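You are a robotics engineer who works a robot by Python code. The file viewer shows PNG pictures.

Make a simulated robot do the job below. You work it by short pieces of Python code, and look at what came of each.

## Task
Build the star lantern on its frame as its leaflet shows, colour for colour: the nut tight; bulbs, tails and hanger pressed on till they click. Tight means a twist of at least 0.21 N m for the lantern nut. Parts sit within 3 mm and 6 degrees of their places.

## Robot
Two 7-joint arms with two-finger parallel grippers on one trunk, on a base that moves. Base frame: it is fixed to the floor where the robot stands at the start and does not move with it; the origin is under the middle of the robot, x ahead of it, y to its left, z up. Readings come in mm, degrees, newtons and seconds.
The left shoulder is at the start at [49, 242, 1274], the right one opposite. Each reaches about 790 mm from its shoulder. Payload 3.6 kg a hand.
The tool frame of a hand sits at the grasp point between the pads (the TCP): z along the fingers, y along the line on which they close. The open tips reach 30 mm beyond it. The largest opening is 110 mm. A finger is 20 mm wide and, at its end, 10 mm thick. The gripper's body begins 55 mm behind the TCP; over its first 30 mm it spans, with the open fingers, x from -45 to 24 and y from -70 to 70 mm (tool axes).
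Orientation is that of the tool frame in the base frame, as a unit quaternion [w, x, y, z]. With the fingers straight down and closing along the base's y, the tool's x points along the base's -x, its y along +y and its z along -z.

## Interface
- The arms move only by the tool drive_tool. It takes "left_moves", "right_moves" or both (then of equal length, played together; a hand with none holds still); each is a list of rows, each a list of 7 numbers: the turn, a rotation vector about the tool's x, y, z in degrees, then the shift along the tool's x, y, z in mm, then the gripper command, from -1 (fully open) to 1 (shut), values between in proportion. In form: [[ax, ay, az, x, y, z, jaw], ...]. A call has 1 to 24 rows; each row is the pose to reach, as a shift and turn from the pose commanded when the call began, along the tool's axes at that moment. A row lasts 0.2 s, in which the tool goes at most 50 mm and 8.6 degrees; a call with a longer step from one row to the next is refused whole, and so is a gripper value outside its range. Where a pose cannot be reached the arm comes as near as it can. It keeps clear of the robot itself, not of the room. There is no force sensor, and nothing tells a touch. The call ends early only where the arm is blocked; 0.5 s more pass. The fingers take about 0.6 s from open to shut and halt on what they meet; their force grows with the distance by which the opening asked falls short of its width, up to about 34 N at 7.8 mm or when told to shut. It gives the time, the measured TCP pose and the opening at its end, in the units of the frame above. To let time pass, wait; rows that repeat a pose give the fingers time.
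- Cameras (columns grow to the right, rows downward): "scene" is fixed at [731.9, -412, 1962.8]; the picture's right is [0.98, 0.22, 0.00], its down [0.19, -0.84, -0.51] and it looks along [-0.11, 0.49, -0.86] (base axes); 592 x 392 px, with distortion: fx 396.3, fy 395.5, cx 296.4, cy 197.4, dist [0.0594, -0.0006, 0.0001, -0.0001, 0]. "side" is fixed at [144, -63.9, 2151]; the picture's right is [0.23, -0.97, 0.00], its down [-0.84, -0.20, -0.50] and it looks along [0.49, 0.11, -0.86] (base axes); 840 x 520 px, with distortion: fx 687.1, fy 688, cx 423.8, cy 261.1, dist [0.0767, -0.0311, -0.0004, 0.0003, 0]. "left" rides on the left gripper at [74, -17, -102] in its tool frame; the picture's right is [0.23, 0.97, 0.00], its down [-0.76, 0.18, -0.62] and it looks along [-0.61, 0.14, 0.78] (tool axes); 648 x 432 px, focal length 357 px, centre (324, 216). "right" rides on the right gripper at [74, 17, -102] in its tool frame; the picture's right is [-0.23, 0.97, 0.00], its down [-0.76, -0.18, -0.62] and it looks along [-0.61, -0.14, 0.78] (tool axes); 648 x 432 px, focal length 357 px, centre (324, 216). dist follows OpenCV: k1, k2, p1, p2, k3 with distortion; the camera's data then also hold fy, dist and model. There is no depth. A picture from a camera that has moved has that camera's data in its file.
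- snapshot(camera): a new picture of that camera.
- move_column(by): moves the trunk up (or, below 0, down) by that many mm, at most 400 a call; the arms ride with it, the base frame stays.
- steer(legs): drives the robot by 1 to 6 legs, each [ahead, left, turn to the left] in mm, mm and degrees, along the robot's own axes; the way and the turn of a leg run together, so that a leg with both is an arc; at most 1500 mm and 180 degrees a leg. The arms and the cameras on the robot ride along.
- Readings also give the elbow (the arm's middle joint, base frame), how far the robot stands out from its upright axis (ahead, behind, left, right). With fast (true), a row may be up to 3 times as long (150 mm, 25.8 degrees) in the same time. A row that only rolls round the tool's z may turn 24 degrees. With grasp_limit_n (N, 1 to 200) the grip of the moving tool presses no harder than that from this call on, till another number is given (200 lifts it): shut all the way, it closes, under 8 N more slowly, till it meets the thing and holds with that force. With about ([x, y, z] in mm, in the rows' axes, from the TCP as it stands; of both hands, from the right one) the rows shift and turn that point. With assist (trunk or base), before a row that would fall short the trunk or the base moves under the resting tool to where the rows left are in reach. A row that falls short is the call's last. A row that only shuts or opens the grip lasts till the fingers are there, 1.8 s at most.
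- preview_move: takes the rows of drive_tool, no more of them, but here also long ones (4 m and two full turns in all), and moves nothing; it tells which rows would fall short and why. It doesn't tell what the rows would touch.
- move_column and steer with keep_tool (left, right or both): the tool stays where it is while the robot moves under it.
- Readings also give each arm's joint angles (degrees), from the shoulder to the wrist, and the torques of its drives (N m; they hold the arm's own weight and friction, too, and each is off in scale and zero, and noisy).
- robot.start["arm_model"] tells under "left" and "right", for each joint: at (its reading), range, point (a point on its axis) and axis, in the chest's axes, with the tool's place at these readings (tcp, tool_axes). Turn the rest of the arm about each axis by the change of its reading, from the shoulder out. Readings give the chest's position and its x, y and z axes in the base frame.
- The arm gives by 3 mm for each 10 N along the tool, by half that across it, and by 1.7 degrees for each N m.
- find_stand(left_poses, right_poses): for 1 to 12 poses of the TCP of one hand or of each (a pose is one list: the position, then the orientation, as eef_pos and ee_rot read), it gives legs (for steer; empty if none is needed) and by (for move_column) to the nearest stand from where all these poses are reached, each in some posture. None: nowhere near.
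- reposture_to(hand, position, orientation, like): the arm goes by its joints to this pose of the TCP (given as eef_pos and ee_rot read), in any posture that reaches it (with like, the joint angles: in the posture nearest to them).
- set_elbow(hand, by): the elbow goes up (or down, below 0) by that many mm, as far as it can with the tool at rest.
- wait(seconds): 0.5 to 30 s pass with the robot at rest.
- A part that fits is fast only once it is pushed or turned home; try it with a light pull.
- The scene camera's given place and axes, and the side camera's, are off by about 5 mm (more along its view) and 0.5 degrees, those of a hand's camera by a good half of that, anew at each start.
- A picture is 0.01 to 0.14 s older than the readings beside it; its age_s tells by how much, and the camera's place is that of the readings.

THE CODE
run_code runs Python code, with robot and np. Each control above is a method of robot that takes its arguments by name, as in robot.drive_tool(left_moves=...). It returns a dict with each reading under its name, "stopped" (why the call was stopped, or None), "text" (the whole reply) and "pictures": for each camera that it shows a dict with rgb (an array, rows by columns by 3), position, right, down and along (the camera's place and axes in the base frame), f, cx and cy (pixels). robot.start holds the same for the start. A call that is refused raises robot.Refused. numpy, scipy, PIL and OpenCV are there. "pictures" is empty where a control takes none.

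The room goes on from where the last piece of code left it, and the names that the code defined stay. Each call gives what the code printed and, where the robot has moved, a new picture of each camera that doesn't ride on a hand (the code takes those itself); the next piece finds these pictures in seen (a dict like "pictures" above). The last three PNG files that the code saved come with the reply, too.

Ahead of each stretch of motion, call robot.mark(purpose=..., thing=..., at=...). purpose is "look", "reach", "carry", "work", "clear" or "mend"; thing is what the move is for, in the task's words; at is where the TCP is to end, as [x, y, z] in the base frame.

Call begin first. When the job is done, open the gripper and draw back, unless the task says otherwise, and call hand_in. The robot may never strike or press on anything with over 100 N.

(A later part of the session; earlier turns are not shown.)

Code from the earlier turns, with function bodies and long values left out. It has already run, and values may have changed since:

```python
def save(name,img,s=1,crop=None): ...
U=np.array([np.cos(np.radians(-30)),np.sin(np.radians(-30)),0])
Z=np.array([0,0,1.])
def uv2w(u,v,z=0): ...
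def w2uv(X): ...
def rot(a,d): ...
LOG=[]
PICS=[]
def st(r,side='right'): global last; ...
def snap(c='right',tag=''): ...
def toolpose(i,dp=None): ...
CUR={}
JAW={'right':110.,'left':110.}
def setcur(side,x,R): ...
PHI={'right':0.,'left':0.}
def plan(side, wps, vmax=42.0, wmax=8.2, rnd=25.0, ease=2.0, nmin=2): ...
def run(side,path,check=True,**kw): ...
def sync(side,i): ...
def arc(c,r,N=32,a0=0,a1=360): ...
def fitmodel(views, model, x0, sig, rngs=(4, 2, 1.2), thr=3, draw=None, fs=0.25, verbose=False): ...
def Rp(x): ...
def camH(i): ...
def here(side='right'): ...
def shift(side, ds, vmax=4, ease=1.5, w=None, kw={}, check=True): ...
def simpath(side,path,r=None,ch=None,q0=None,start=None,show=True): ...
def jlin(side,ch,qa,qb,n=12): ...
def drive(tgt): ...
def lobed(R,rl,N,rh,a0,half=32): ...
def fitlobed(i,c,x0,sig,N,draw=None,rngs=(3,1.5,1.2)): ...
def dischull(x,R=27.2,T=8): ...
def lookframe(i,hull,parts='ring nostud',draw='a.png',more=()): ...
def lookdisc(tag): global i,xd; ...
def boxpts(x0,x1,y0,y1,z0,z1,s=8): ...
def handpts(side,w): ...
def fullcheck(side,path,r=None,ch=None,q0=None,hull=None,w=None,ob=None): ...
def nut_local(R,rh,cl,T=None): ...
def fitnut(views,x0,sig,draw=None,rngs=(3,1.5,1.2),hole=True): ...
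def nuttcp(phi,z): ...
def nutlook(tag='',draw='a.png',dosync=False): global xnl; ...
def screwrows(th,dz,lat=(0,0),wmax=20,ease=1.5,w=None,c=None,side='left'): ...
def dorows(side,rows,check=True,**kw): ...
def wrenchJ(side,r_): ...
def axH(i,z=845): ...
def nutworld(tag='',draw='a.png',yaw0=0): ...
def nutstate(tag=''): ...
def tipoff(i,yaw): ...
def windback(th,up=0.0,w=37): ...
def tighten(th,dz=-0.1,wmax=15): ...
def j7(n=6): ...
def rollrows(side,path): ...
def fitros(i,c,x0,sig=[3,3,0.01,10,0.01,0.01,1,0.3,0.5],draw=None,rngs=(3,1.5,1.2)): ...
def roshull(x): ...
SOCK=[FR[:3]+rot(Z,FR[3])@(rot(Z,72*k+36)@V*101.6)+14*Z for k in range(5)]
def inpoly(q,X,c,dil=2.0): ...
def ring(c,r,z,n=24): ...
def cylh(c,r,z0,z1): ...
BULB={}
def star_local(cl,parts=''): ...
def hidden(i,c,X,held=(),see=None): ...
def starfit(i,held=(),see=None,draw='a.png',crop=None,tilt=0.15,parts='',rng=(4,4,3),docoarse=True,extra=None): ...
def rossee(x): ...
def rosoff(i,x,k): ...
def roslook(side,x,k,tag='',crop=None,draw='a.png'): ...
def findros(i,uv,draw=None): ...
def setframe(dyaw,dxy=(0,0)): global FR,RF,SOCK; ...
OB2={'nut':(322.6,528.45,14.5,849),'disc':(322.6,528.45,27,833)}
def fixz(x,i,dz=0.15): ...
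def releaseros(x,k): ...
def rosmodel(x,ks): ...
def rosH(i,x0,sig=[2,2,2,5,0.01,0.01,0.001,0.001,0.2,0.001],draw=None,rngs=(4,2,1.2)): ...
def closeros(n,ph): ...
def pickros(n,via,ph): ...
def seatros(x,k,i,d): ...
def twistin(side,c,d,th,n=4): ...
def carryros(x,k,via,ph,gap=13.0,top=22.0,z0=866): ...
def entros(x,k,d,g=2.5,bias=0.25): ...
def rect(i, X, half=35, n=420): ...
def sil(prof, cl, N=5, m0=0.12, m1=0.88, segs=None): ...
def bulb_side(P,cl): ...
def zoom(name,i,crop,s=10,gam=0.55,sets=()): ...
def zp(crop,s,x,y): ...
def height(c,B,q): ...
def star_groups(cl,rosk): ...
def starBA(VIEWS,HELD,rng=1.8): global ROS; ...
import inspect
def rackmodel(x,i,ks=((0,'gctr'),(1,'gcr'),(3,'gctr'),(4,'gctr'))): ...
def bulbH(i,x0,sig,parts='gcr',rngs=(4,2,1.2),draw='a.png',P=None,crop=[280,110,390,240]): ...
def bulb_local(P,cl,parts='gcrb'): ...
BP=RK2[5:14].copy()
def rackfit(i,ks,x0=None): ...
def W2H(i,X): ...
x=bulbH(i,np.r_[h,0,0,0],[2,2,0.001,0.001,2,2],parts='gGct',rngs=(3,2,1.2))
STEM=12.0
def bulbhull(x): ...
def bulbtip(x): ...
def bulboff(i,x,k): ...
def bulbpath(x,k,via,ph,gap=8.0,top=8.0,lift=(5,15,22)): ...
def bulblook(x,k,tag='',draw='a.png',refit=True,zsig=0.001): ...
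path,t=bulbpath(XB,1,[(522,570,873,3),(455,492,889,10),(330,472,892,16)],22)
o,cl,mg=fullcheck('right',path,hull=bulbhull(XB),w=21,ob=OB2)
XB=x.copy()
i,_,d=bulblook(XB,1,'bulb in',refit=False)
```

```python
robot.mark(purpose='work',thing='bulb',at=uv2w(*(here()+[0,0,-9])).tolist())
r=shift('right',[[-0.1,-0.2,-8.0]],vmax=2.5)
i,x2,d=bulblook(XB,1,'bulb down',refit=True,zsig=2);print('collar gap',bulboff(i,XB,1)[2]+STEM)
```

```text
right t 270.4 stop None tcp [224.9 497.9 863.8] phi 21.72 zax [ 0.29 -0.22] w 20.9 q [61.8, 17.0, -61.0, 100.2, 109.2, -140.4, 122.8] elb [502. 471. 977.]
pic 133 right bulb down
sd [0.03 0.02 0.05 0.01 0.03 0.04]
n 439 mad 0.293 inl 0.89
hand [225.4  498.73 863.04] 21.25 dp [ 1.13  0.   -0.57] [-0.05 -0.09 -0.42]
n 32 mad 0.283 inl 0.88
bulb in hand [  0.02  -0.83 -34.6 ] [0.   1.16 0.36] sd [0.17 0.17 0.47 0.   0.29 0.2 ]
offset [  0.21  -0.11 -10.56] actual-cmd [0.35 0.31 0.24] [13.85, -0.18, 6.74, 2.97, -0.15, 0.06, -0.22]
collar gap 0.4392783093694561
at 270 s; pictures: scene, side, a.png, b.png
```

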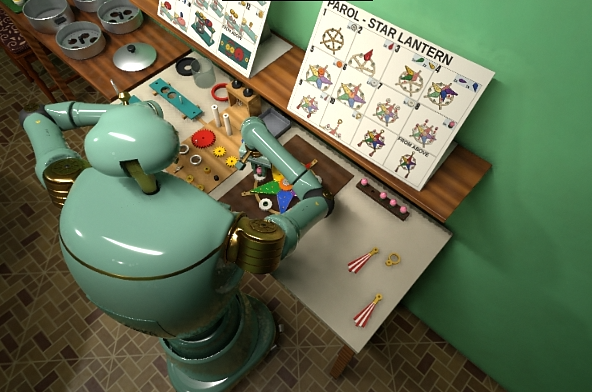

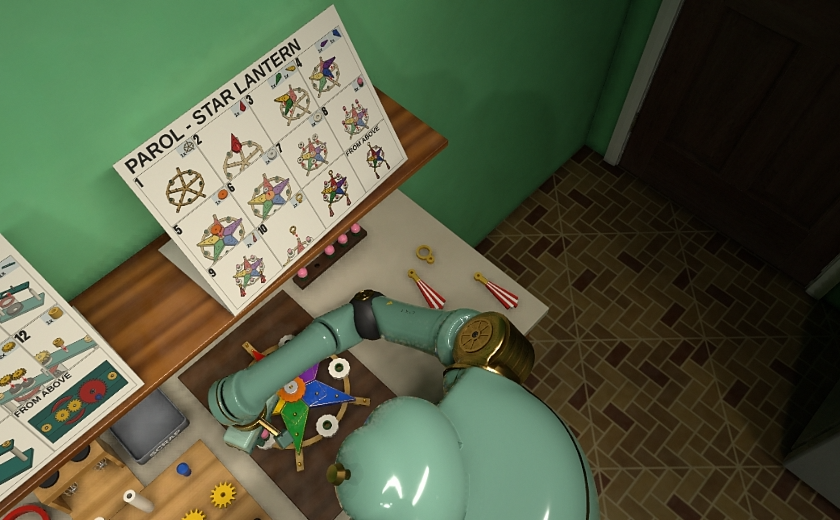

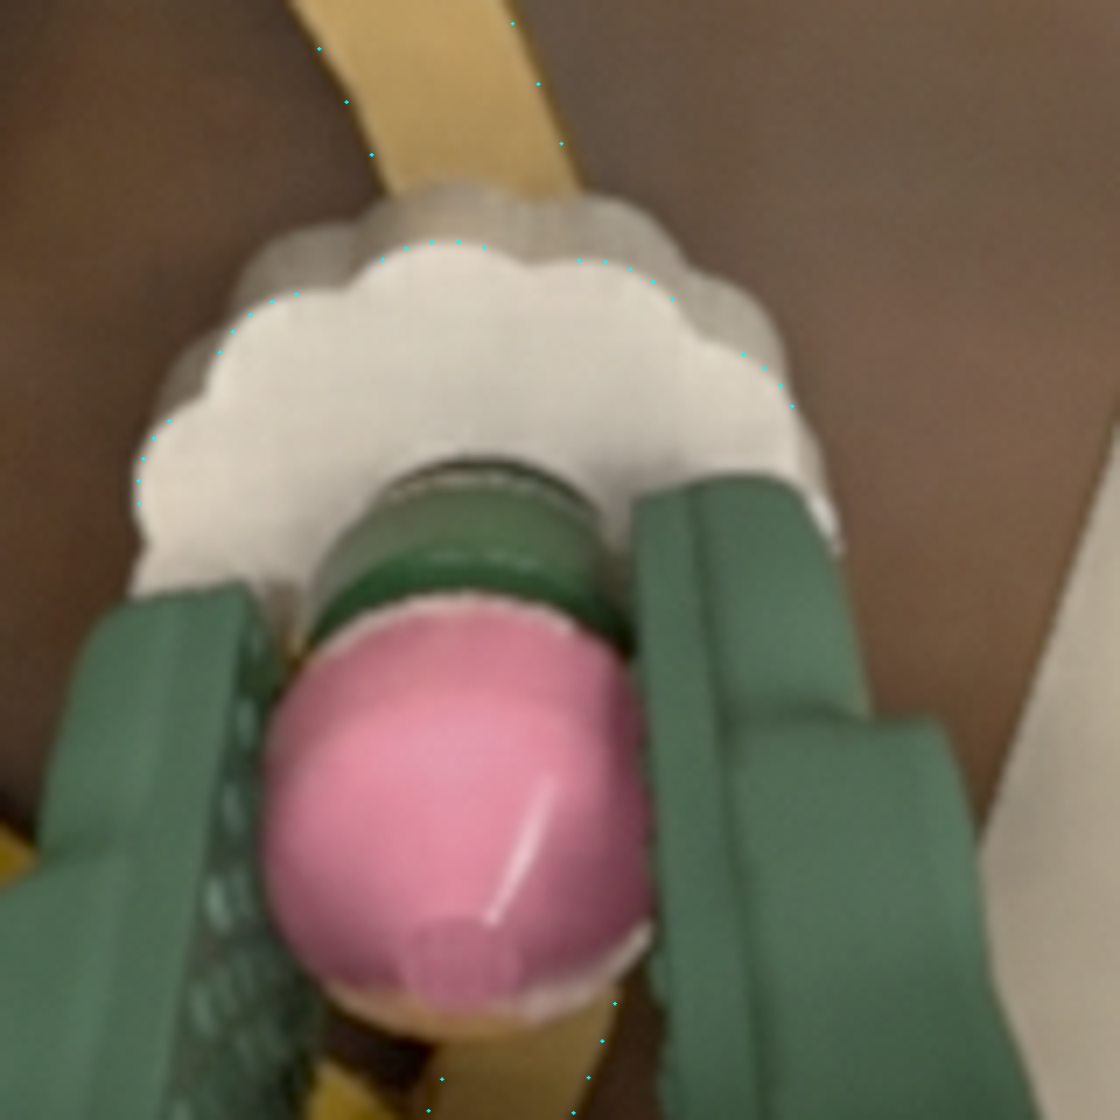

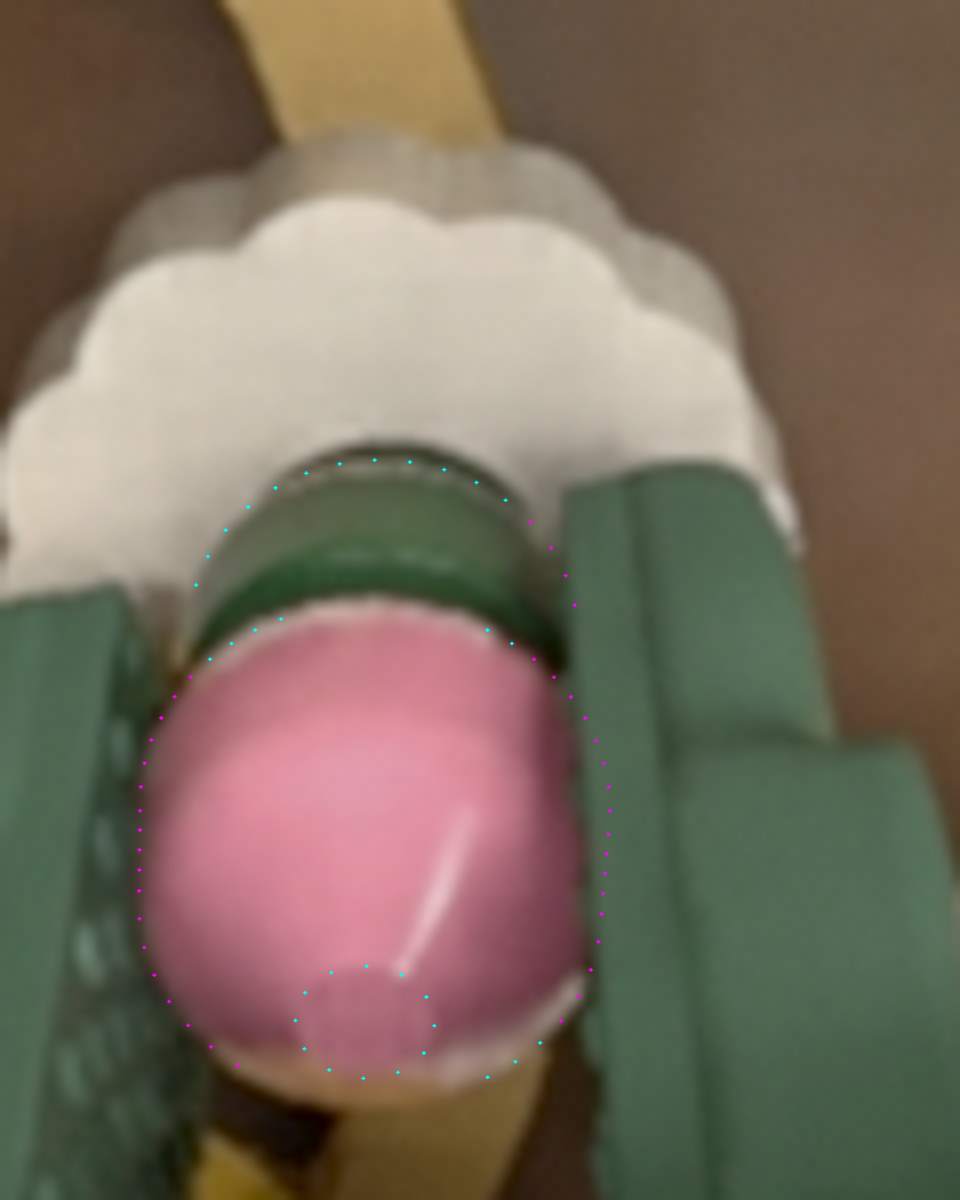

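```python
robot.mark(purpose='work',thing='bulb',at=uv2w(*(here()+[0,0,-1.5])).tolist())
r=shift('right',[[0,0,-6.5]],vmax=2.0)
i,x2,d=bulblook(XB,1,'bulb pressed',refit=True,zsig=0.001);print('collar gap',bulboff(i,XB,1)[2]+STEM)
def tippx(i,x):
    c=camH(i)
    mod=lambda y,i:[(*arc(x[:3]+BP[7]*Rp(x)[:,2]+uv2w(y[0],y[1],0),BP[6],16),'edge',None)]
    y,sd=fitmodel([(i,c)],mod,np.zeros(2),[3,3],rngs=(3,1.5,1.2),thr=1.0,verbose=False);return y.round(2)
print([tippx(j,XB) for j in range(129,i+1)])
J=wrenchJ('right',last);dt=np.array(last['right_joint torques'])-np.array(LOG[-2]['right_joint torques']);print(J.round(2)[2],dt)
```

```text
right t 271.4 stop None tcp [224.5 498.4 862.6] phi 21.56 zax [0.18 0.18] w 20.9 q [61.6, 16.9, -60.9, 100.0, 108.5, -140.0, 122.1] elb [503. 474. 977.]
pic 134 right bulb pressed
sd [0.03 0.02 0.04 0.01 0.03 0.04]
n 422 mad 0.296 inl 0.89
hand [224.9  498.95 862.04] 21.24 dp [ 0.14  0.57 -0.71] [-0.2  -0.02 -0.34]
n 30 mad 0.33 inl 0.8
bulb in hand [  0.01  -0.74 -35.6 ] [-0.   -0.38  0.8 ] sd [0.14 0.08 0.   0.   0.21 0.28]
offset [ -0.41  -0.05 -12.56] actual-cmd [-0.14  0.53  5.74] [9.96, 0.26, 3.23, 0.84, 0.05, 0.08, -0.14]
collar gap -0.5558496383862348
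[array([-0.01,  0.04]), array([-0.01, -0.3 ]), array([ 0.05, -0.31]), array([-0.01, -0.37]), array([ 0.04, -0.31]), array([ 0.09, -0.01])]
[ 0.38 -0.11  0.25  0.17 -0.   -0.   -0.  ] [-3.89  0.44 -3.51 -2.13  0.2   0.02  0.08]
at 271 s; pictures: scene, side, a.png, b.png
```

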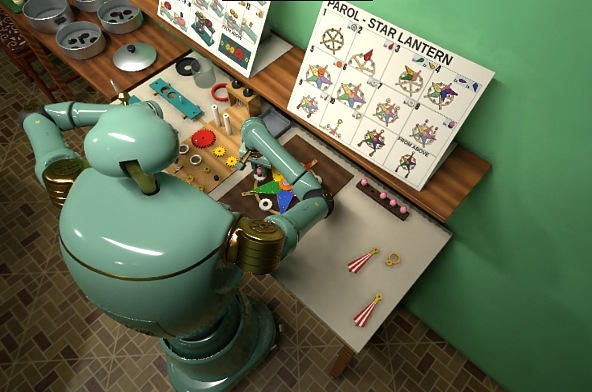

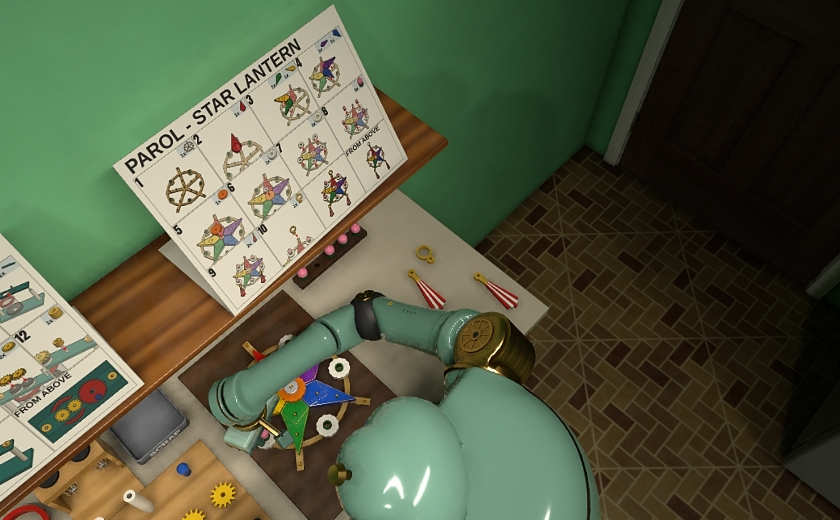

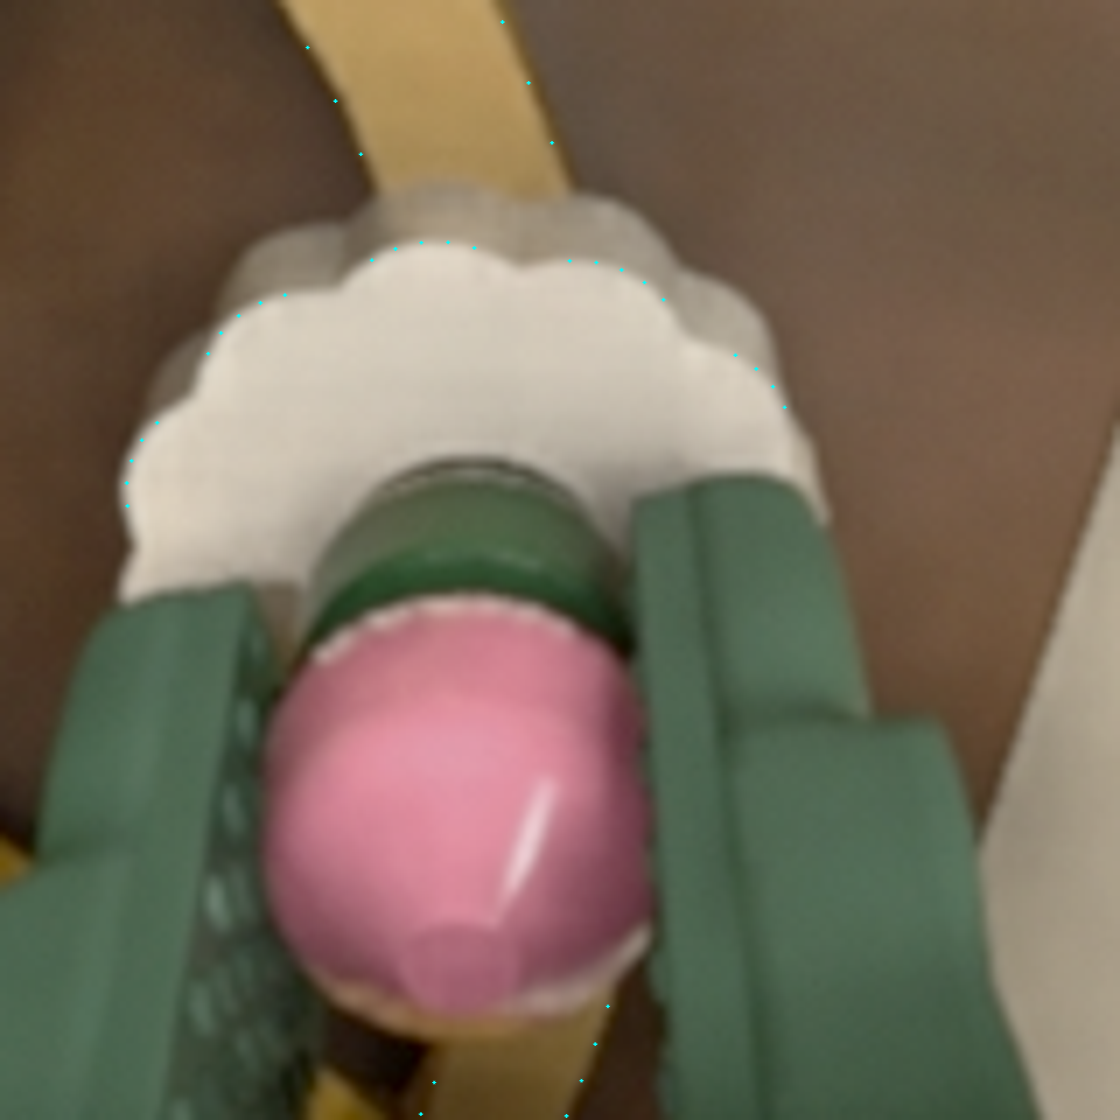

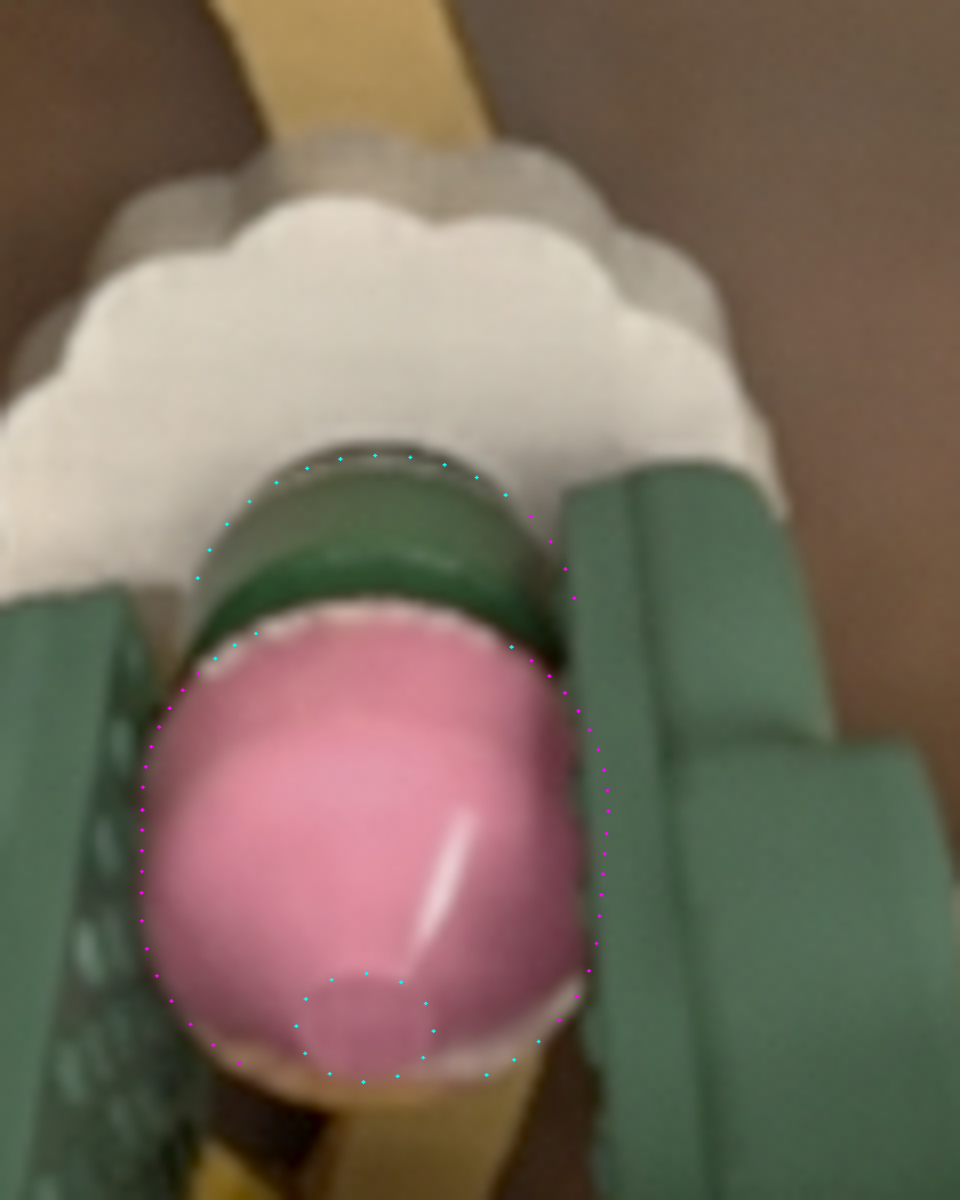

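```python
robot.mark(purpose='work',thing='bulb',at=uv2w(*(here()+[0,0,8.5])).tolist())
r=shift('right',[[0,0,8.7]],vmax=3.0)
i,x2,d=bulblook(XB,1,'bulb pull',refit=False);print('collar gap',bulboff(i,XB,1)[2]+STEM,tippx(i,XB))
save('b.png',PICS[i]['rgb'],s=2)
```

```text
right t 272.7 stop None tcp [226.  498.3 864. ] phi 21.56 zax [-0.11  0.04] w 20.9 q [62.0, 17.3, -61.1, 100.5, 109.1, -139.8, 122.5] elb [503. 474. 977.]
pic 135 right bulb pull
sd [0.03 0.03 0.05 0.01 0.03 0.04]
n 428 mad 0.3 inl 0.89
hand [224.76 499.03 862.07] 21.21 dp [-0.55  0.23 -1.52] [-0.24 -0.57 -0.38]
offset [  0.18   0.2  -12.52] actual-cmd [-0.29  0.61 -2.93] [14.67, -0.71, 7.54, 3.56, -0.01, 0.0, -0.22]
collar gap -0.5239356703103795 [ 0.08 -0.08]
at 273 s; pictures: scene, side, a.png, b.png
```

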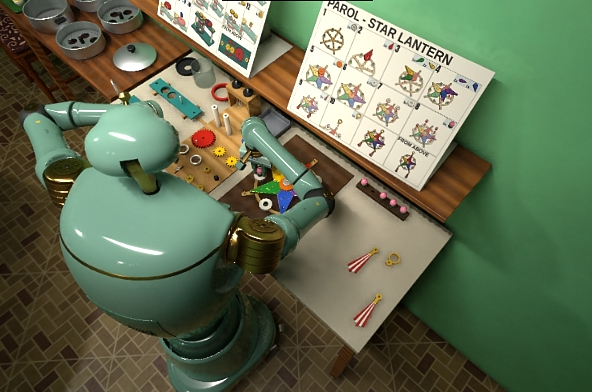

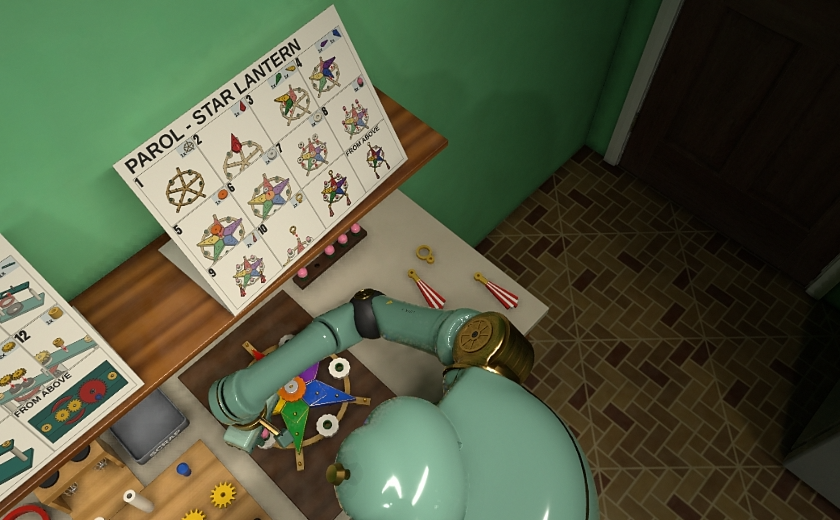

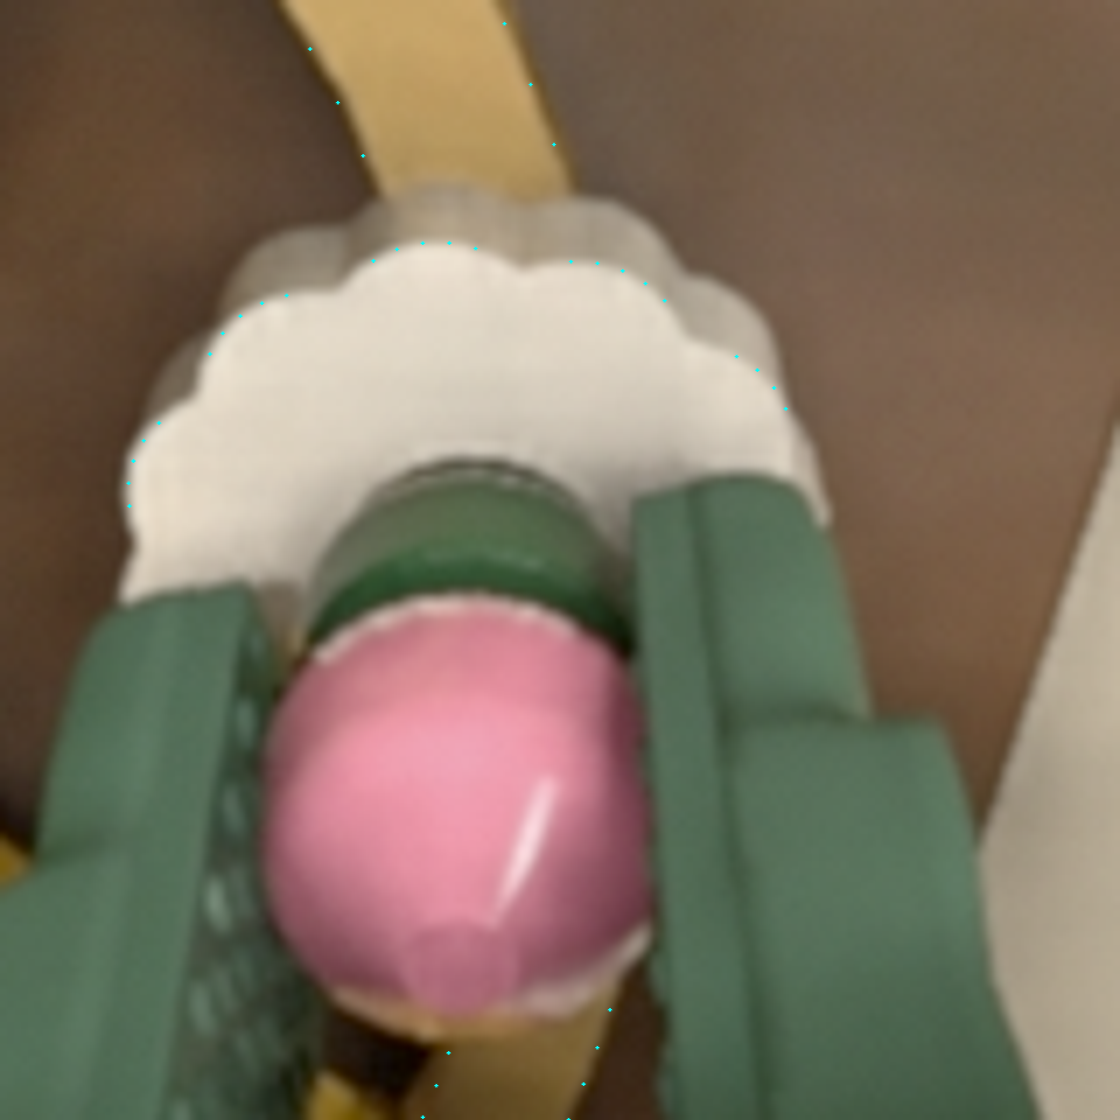

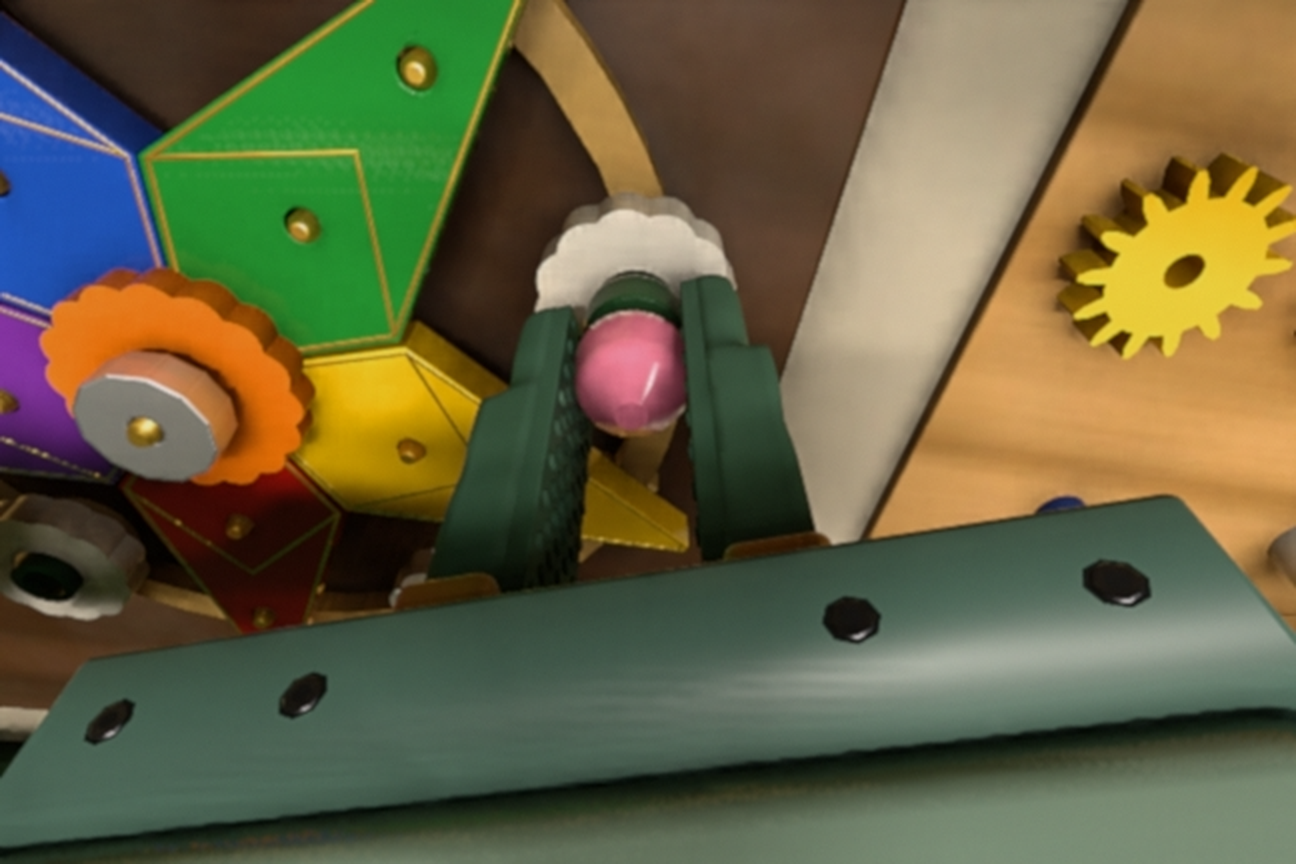

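```python
def letgo(i,k,dz,w=36,tag='bulb'):
    robot.mark(purpose='clear',thing=tag,at=uv2w(*(here()+[0,0,dz])).tolist())
    R0=CUR['right'][1];d=R0.T@(dz*Z)
    r=dorows('right',[[0,0,0,*d,1.0],[0,0,0,*d,1.0],[0,0,0,*d,1-w/55]])
    return r
r=letgo(i,1,-2.6)
BULB[1]=True;OB2['sock1']=(*w2uv(SOCK[1])[:2],11.5,861.5)
p=snap('right','bulb released');i=len(PICS)-1
starfit(i,crop=[250,70,410,230]);sync('right',i)
def seated(i,k,draw='b.png'):
    h=W2H(i,SOCK[k])[0]
    x=bulbH(i,np.r_[h,0,0,0],[2,2,0.001,0.001,0.001,0.001],parts='gGt',rngs=(2,1.2),draw=draw,crop=[270,80,390,230])
    print('bulb vs seat (forward error = 0.7 x height error)',w2uv(x[:3]-h).round(2))
seated(i,1)
RKP=[w2uv(uv2w(554.8,713.2,812.6)+40*(k-1)*(rot(Z,-0.4)@U)) for k in range(5)]
for k in(0,2,3,4): OB2['bulb%d'%k]=(RKP[k][0],RKP[k][1],11.3,847)
c=here();t=RKP[0]+[-0.3,0,35.5]
path=plan('right',[(c[0],c[1],900,PHI['right'],38),(400,490,896,12,42),(490,560,874,4,42),(t[0],t[1]-40,858,0,42),(*t,0,42)],rnd=16,vmax=40,ease=2.5)
o,cl,mg=fullcheck('right',path,ob=OB2)
for a in path: print(w2uv(a[0]).round(1),round(a[3],1))
```

```text
right t 273.5 stop None tcp [225.7 498.5 862.6] phi 22.3 zax [ 0.11 -0.04] w 36.1 q [61.8, 17.2, -61.2, 100.3, 108.9, -139.8, 121.8] elb [505. 474. 976.]
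pic 136 right bulb released
sd [0.03 0.03 0.05 0.01 0.03 0.03]
n 421 mad 0.296 inl 0.89
hand [225.5  498.54 862.32] 21.75 dp [-0.16 -0.28  0.24] [-0.13 -0.02 -0.44]
sync: actual-assumed [ 0.45  0.11 -0.08] [-0.18  0.11  0.47]
n 53 mad 0.548 inl 0.79
bulb in hand [ -0.13  -0.23 -35.32] [-0.  0. -0.] sd [0.08 0.08 0.   0.   0.   0.  ]
bulb vs seat (forward error = 0.7 x height error) [-0.05 -0.    0.  ]
shelf clearance wrist/forearm/elbow [10. 30. 78.] joint margins [103.  41.  84.  16.  44.  23.  41.] elbow z min 983 end [  54.   45.  -33.   77.   98. -125.   79.] [ 659.  465. 1004.]
rows 15 [('sock1', 3.2, 'hand', 2), ('bulb0', 9.4, 'hand', 14), ('nut', 19.3, 'hand', 3), ('sock3', 28.9, 'hand', 8), ('pin4_89', 31.9, 'hand', 8), ('bulb2', 32.0, 'hand', 14)]
[225.5 498.5 870. ] 21.7
[227.2 498.5 892.7] 21.3
[260.9 496.8 899.2] 19.4
[299.1 494.9 898.3] 17.4
[337.3 493.1 897.4] 15.3
[375.4 491.2 896.6] 13.3
[411.6 499.1 893.1] 11.0
[441.3 522.1 885.9] 8.3
[470.9 545.2 878.7] 5.7
[493.1 574.4 872. ] 3.5
[501.1 611.4 866.8] 2.2
[509.1 648.4 861.5] 0.9
[514.4 683.8 855.4] 0.0
[514.5 706.1 849.9] 0.0
[514.5 713.5 848.1] 0.0
at 274 s; pictures: scene, side, a.png, b.png
```

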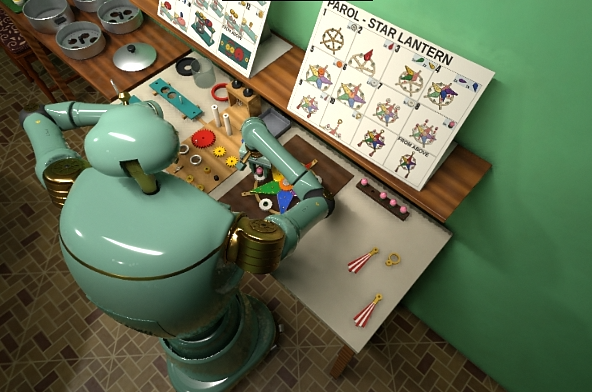

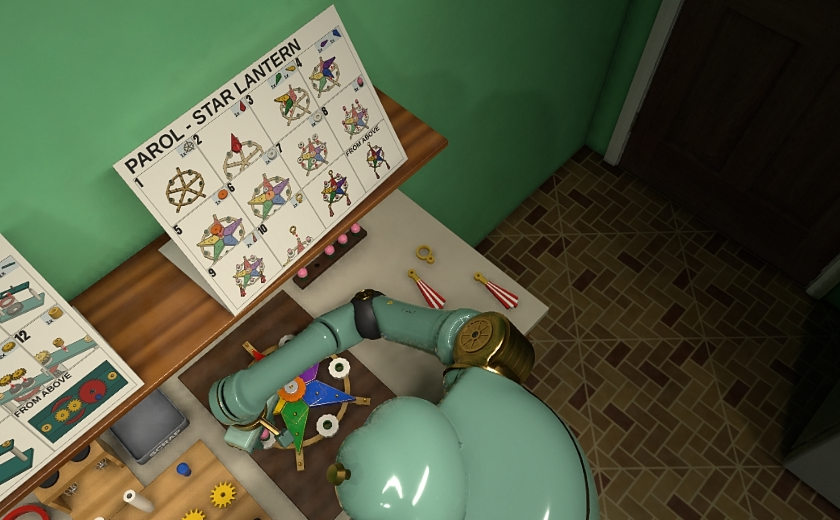

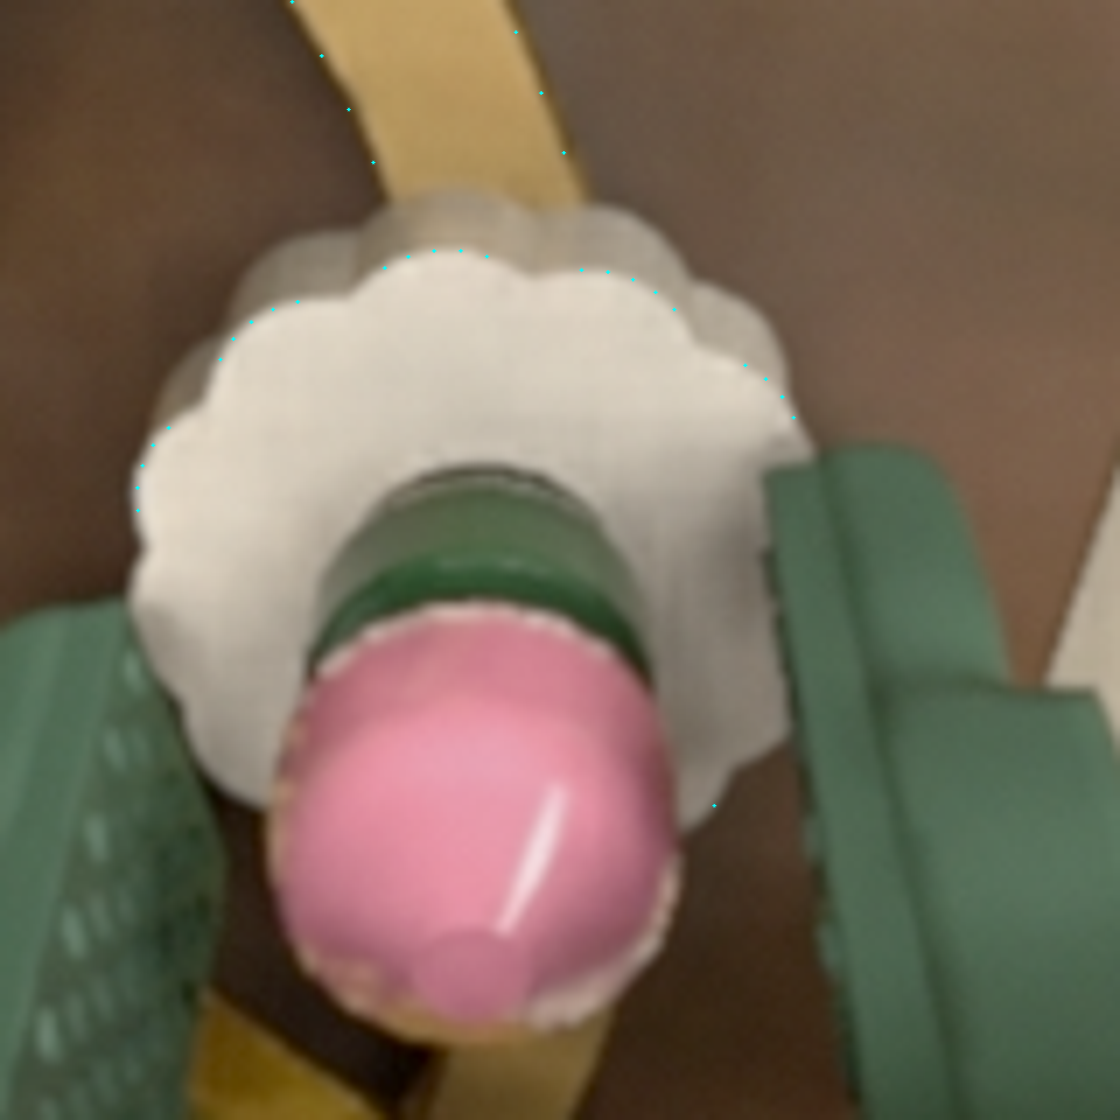

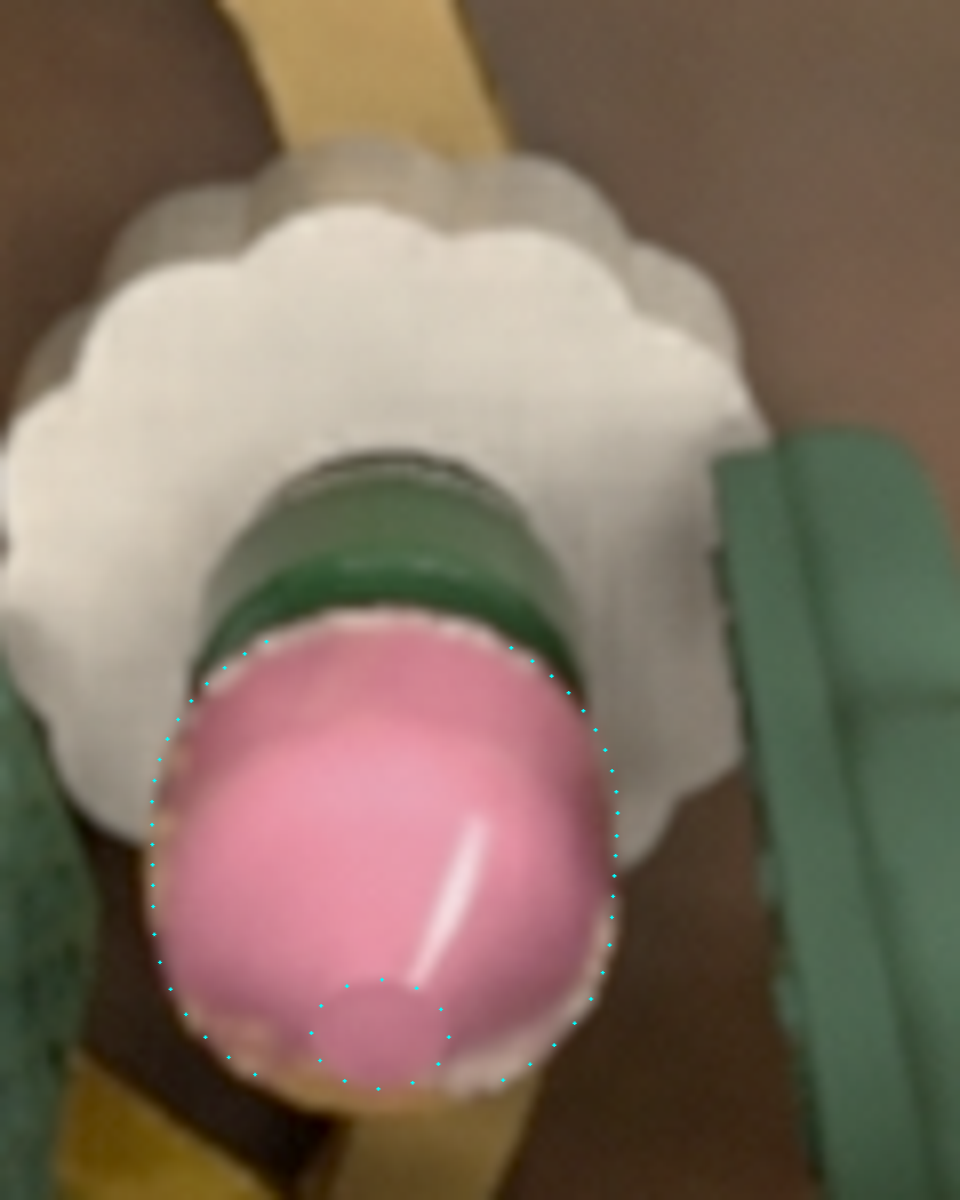

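```python
def syncread(i):
    x,R=toolpose(i,np.zeros(6));xs,Rs=toolpose(i);setcur('right',xs,R)
def tobulb(n,via,w=42):
    t=RKP[n]+[-0.3,0,35.3]
    path=plan('right',via+[(t[0],t[1]-40,858,0,w),(*t,0,w)],rnd=14,vmax=40,ease=2.5)
    o,cl,mg=fullcheck('right',path,ob=OB2);assert cl>4 and mg>4
    robot.mark(purpose='reach',thing='bulb',at=uv2w(*t).tolist())
    r=run('right',path);p=snap('right','at bulb%d'%n);i=len(PICS)-1
    xr=rackfit(i,INRACK);h=w2uv(W2H(i,uv2w(*xr[:3])+40*(n-1)*(rot(Z,xr[3])@U))[0]);print('bulb at',h.round(2));return i,h
INRACK=[0,2,3,4]
syncread(i);c=here()
i,h=tobulb(0,[(c[0],c[1],905,PHI['right'],38),(400,490,897,12,42),(490,560,873,4,42)])
save('c.png',PICS[i]['rgb'],s=1.5)
```

```text
shelf clearance wrist/forearm/elbow [11. 31. 74.] joint margins [101.  41.  83.  15.  43.  23.  40.] elbow z min 983 end [  54.   45.  -33.   77.   98. -125.   79.] [ 659.  465. 1004.]
rows 15 [('sock1', 5.2, 'hand', 2), ('bulb0', 9.4, 'hand', 14), ('nut', 22.6, 'hand', 4), ('sock3', 28.6, 'hand', 8), ('pin4_89', 31.5, 'hand', 8), ('bulb2', 32.0, 'hand', 14)]
right t 277.1 stop None tcp [514.8 710.9 849.2] phi -0.16 zax [-0.14  0.21] w 42.2 q [53.8, 45.1, -32.8, 77.4, 98.8, -125.1, 79.5] elb [ 661.  465. 1004.]
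pic 137 right at bulb0
n 224 mad 0.292 inl 0.93
rack [554.26 712.76 811.98  -0.37] [0.03 0.03 0.04 0.02] hand [515.15 711.68 849.26]
bulb at [ -0.86   1.21 -37.28]
at 277 s; pictures: scene, side, c.png
```

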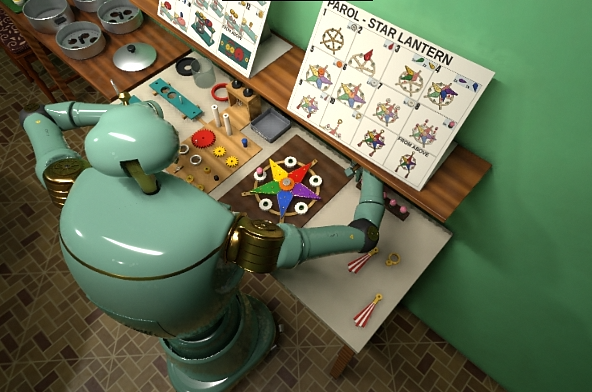

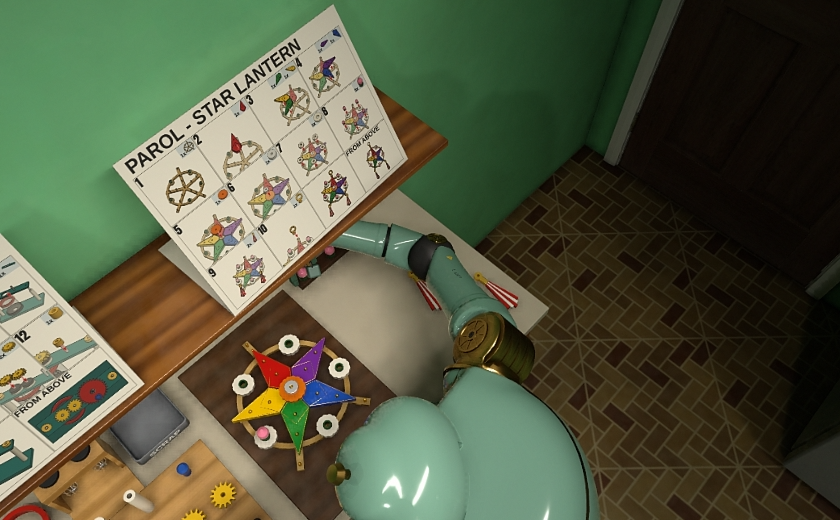

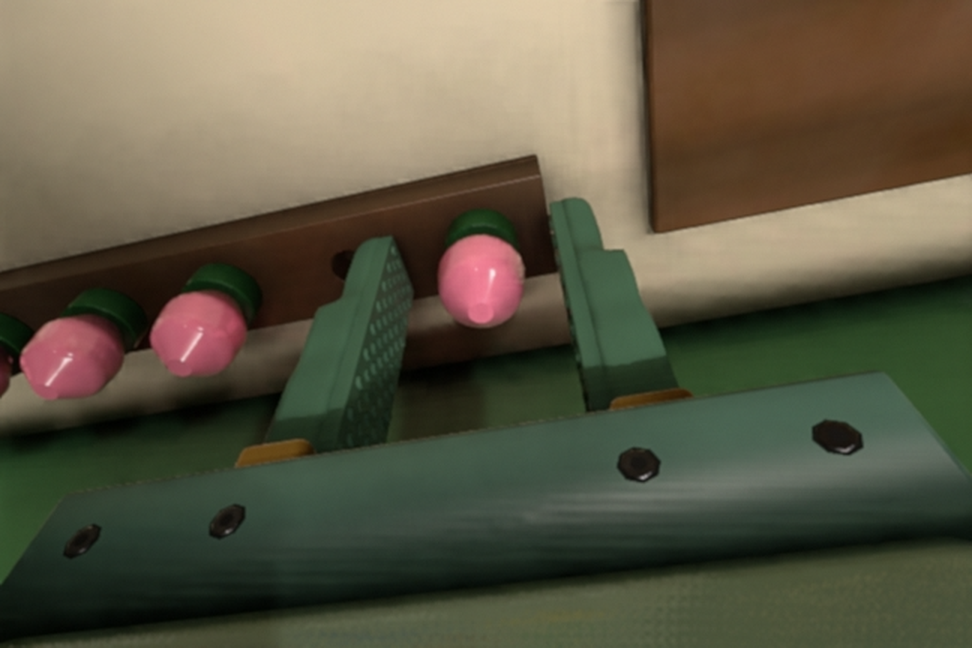

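```python
def closebulb(n,h,depth=34.6):
    R0=CUR['right'][1];d=R0.T@uv2w(h[0]-0.3,h[1]*0.7,h[2]+depth);w=JAW['right']
    pre=[[0,0,0,*d,1-min(w,33)/55]] if np.linalg.norm(d)>0.6 else []
    if not pre: d=0*d
    r=dorows('right',pre+[[0,0,0,*d,1.0]]*2,grasp_limit_n=25)
    p=snap('right','grip bulb%d'%n);i=len(PICS)-1;INRACK.remove(n);OB2.pop('bulb%d'%n,None)
    if len(INRACK)>=1:
        xr=rackfit(i,INRACK+[n]);hh=W2H(i,uv2w(*xr[:3])+40*(n-1)*(rot(Z,xr[3])@U))[0];print('expected in hand',w2uv(hh).round(2))
    else: hh=uv2w(0.3,0,-depth-0.5)
    x=bulbH(i,np.r_[hh,0,0,0],[2,2,0.001 if INRACK else 2,0.001,2,2],parts='gGct',rngs=(3,2,1.2))
    x_=bulbH(i,x,[2,2,2,0.001,0.3,0.3],parts='gGct',rngs=(2,1.2),draw=None)
    return i,x
i,XB=closebulb(0,h)
sync('right',i)
for ph in (0,10,20):
    path,t=bulbpath(XB,0,[(470,668,873,2),(330,650,876,ph*0.7)],ph,gap=3.5,top=0)
    o,cl,mg=fullcheck('right',path,hull=bulbhull(XB),w=21,ob=OB2)
for a in path: print(w2uv(a[0]).round(1),round(a[3],1))
```

```text
right t 278.6 stop None tcp [514.1 712.8 845.9] phi -0.1 zax [0. 0.] w 21.0 q [53.9, 44.6, -33.0, 76.5, 98.3, -124.8, 78.8] elb [ 660.  463. 1003.]
pic 138 right grip bulb0
n 170 mad 0.399 inl 0.85
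rack [555.2  713.46 811.57  -0.35] [0.11 0.08 0.11 0.04] hand [514.87 713.7  846.28]
expected in hand [  0.34   0.01 -34.71]
n 29 mad 0.331 inl 0.93
bulb in hand [  0.6   -0.21 -34.71] [ 0.   -0.32 -0.08] sd [0.15 0.08 0.   0.   0.22 0.28]
n 29 mad 0.189 inl 0.9
bulb in hand [  0.46  -0.63 -33.74] [ 0.    0.17 -0.17] sd [0.12 0.1  0.28 0.   0.19 0.14]
sync: actual-assumed [ 1.53 -0.62  1.07] [-0.01  0.02 -0.11]
shelf clearance wrist/forearm/elbow [10. 28. 82.] joint margins [103.  44.  93.  53.  56.  29.  51.] elbow z min 1004 end [  67.   21.  -54.   84.  106. -135.  121.] [ 519.  494. 1004.]
rows 13 [('sock0', 3.4, 'hand', 12), ('pin0_89', 16.5, 'hand', 10), ('sock4', 30.8, 'hand', 8), ('bulb2', 42.1, 'hand', 0), ('pin0_49', 42.1, 'hand', 11), ('pin1_89', 46.4, 'hand', 12)]
shelf clearance wrist/forearm/elbow [10. 28. 85.] joint margins [104.  44.  94.  53.  56.  28.  61.] elbow z min 1002 end [  66.   21.  -53.   84.  106. -136.  111.] [ 518.  493. 1002.]
rows 13 [('sock0', 3.4, 'hand', 12), ('pin0_89', 16.4, 'hand', 10), ('sock4', 30.8, 'hand', 8), ('bulb2', 42.1, 'hand', 0), ('pin1_89', 43.6, 'hand', 12), ('pin0_49', 44.2, 'hand', 11)]
shelf clearance wrist/forearm/elbow [10. 29. 87.] joint margins [104.  43.  95.  53.  56.  27.  71.] elbow z min 999 end [  66.   20.  -52.   84.  105. -137.  101.] [517. 491. 999.]
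rows 13 [('sock0', 3.4, 'hand', 12), ('pin0_89', 16.5, 'hand', 10), ('sock4', 30.9, 'hand', 8), ('pin1_89', 41.3, 'hand', 12), ('bulb2', 42.1, 'hand', 0), ('pin0_49', 46.7, 'hand', 11)]
[514.9 713.7 851.3] 0.0
[514.9 713.7 861.3] 0.0
[514.9 713.7 868.3] 0.0
[509.6 708.4 868.8] 0.1
[493.9 692.4 870.5] 0.9
[467.2 669.3 872.9] 2.3
[430.4 662.9 873.8] 5.4
[393.2 658.1 874.6] 8.6
[356.1 653.4 875.4] 11.8
[320.  644.2 876.2] 14.9
[289.1 626.4 876.7] 17.7
[269.7 615.1 877.1] 19.4
[263.2 611.4 877.2] 20.0
at 279 s; pictures: scene, side, a.png
```

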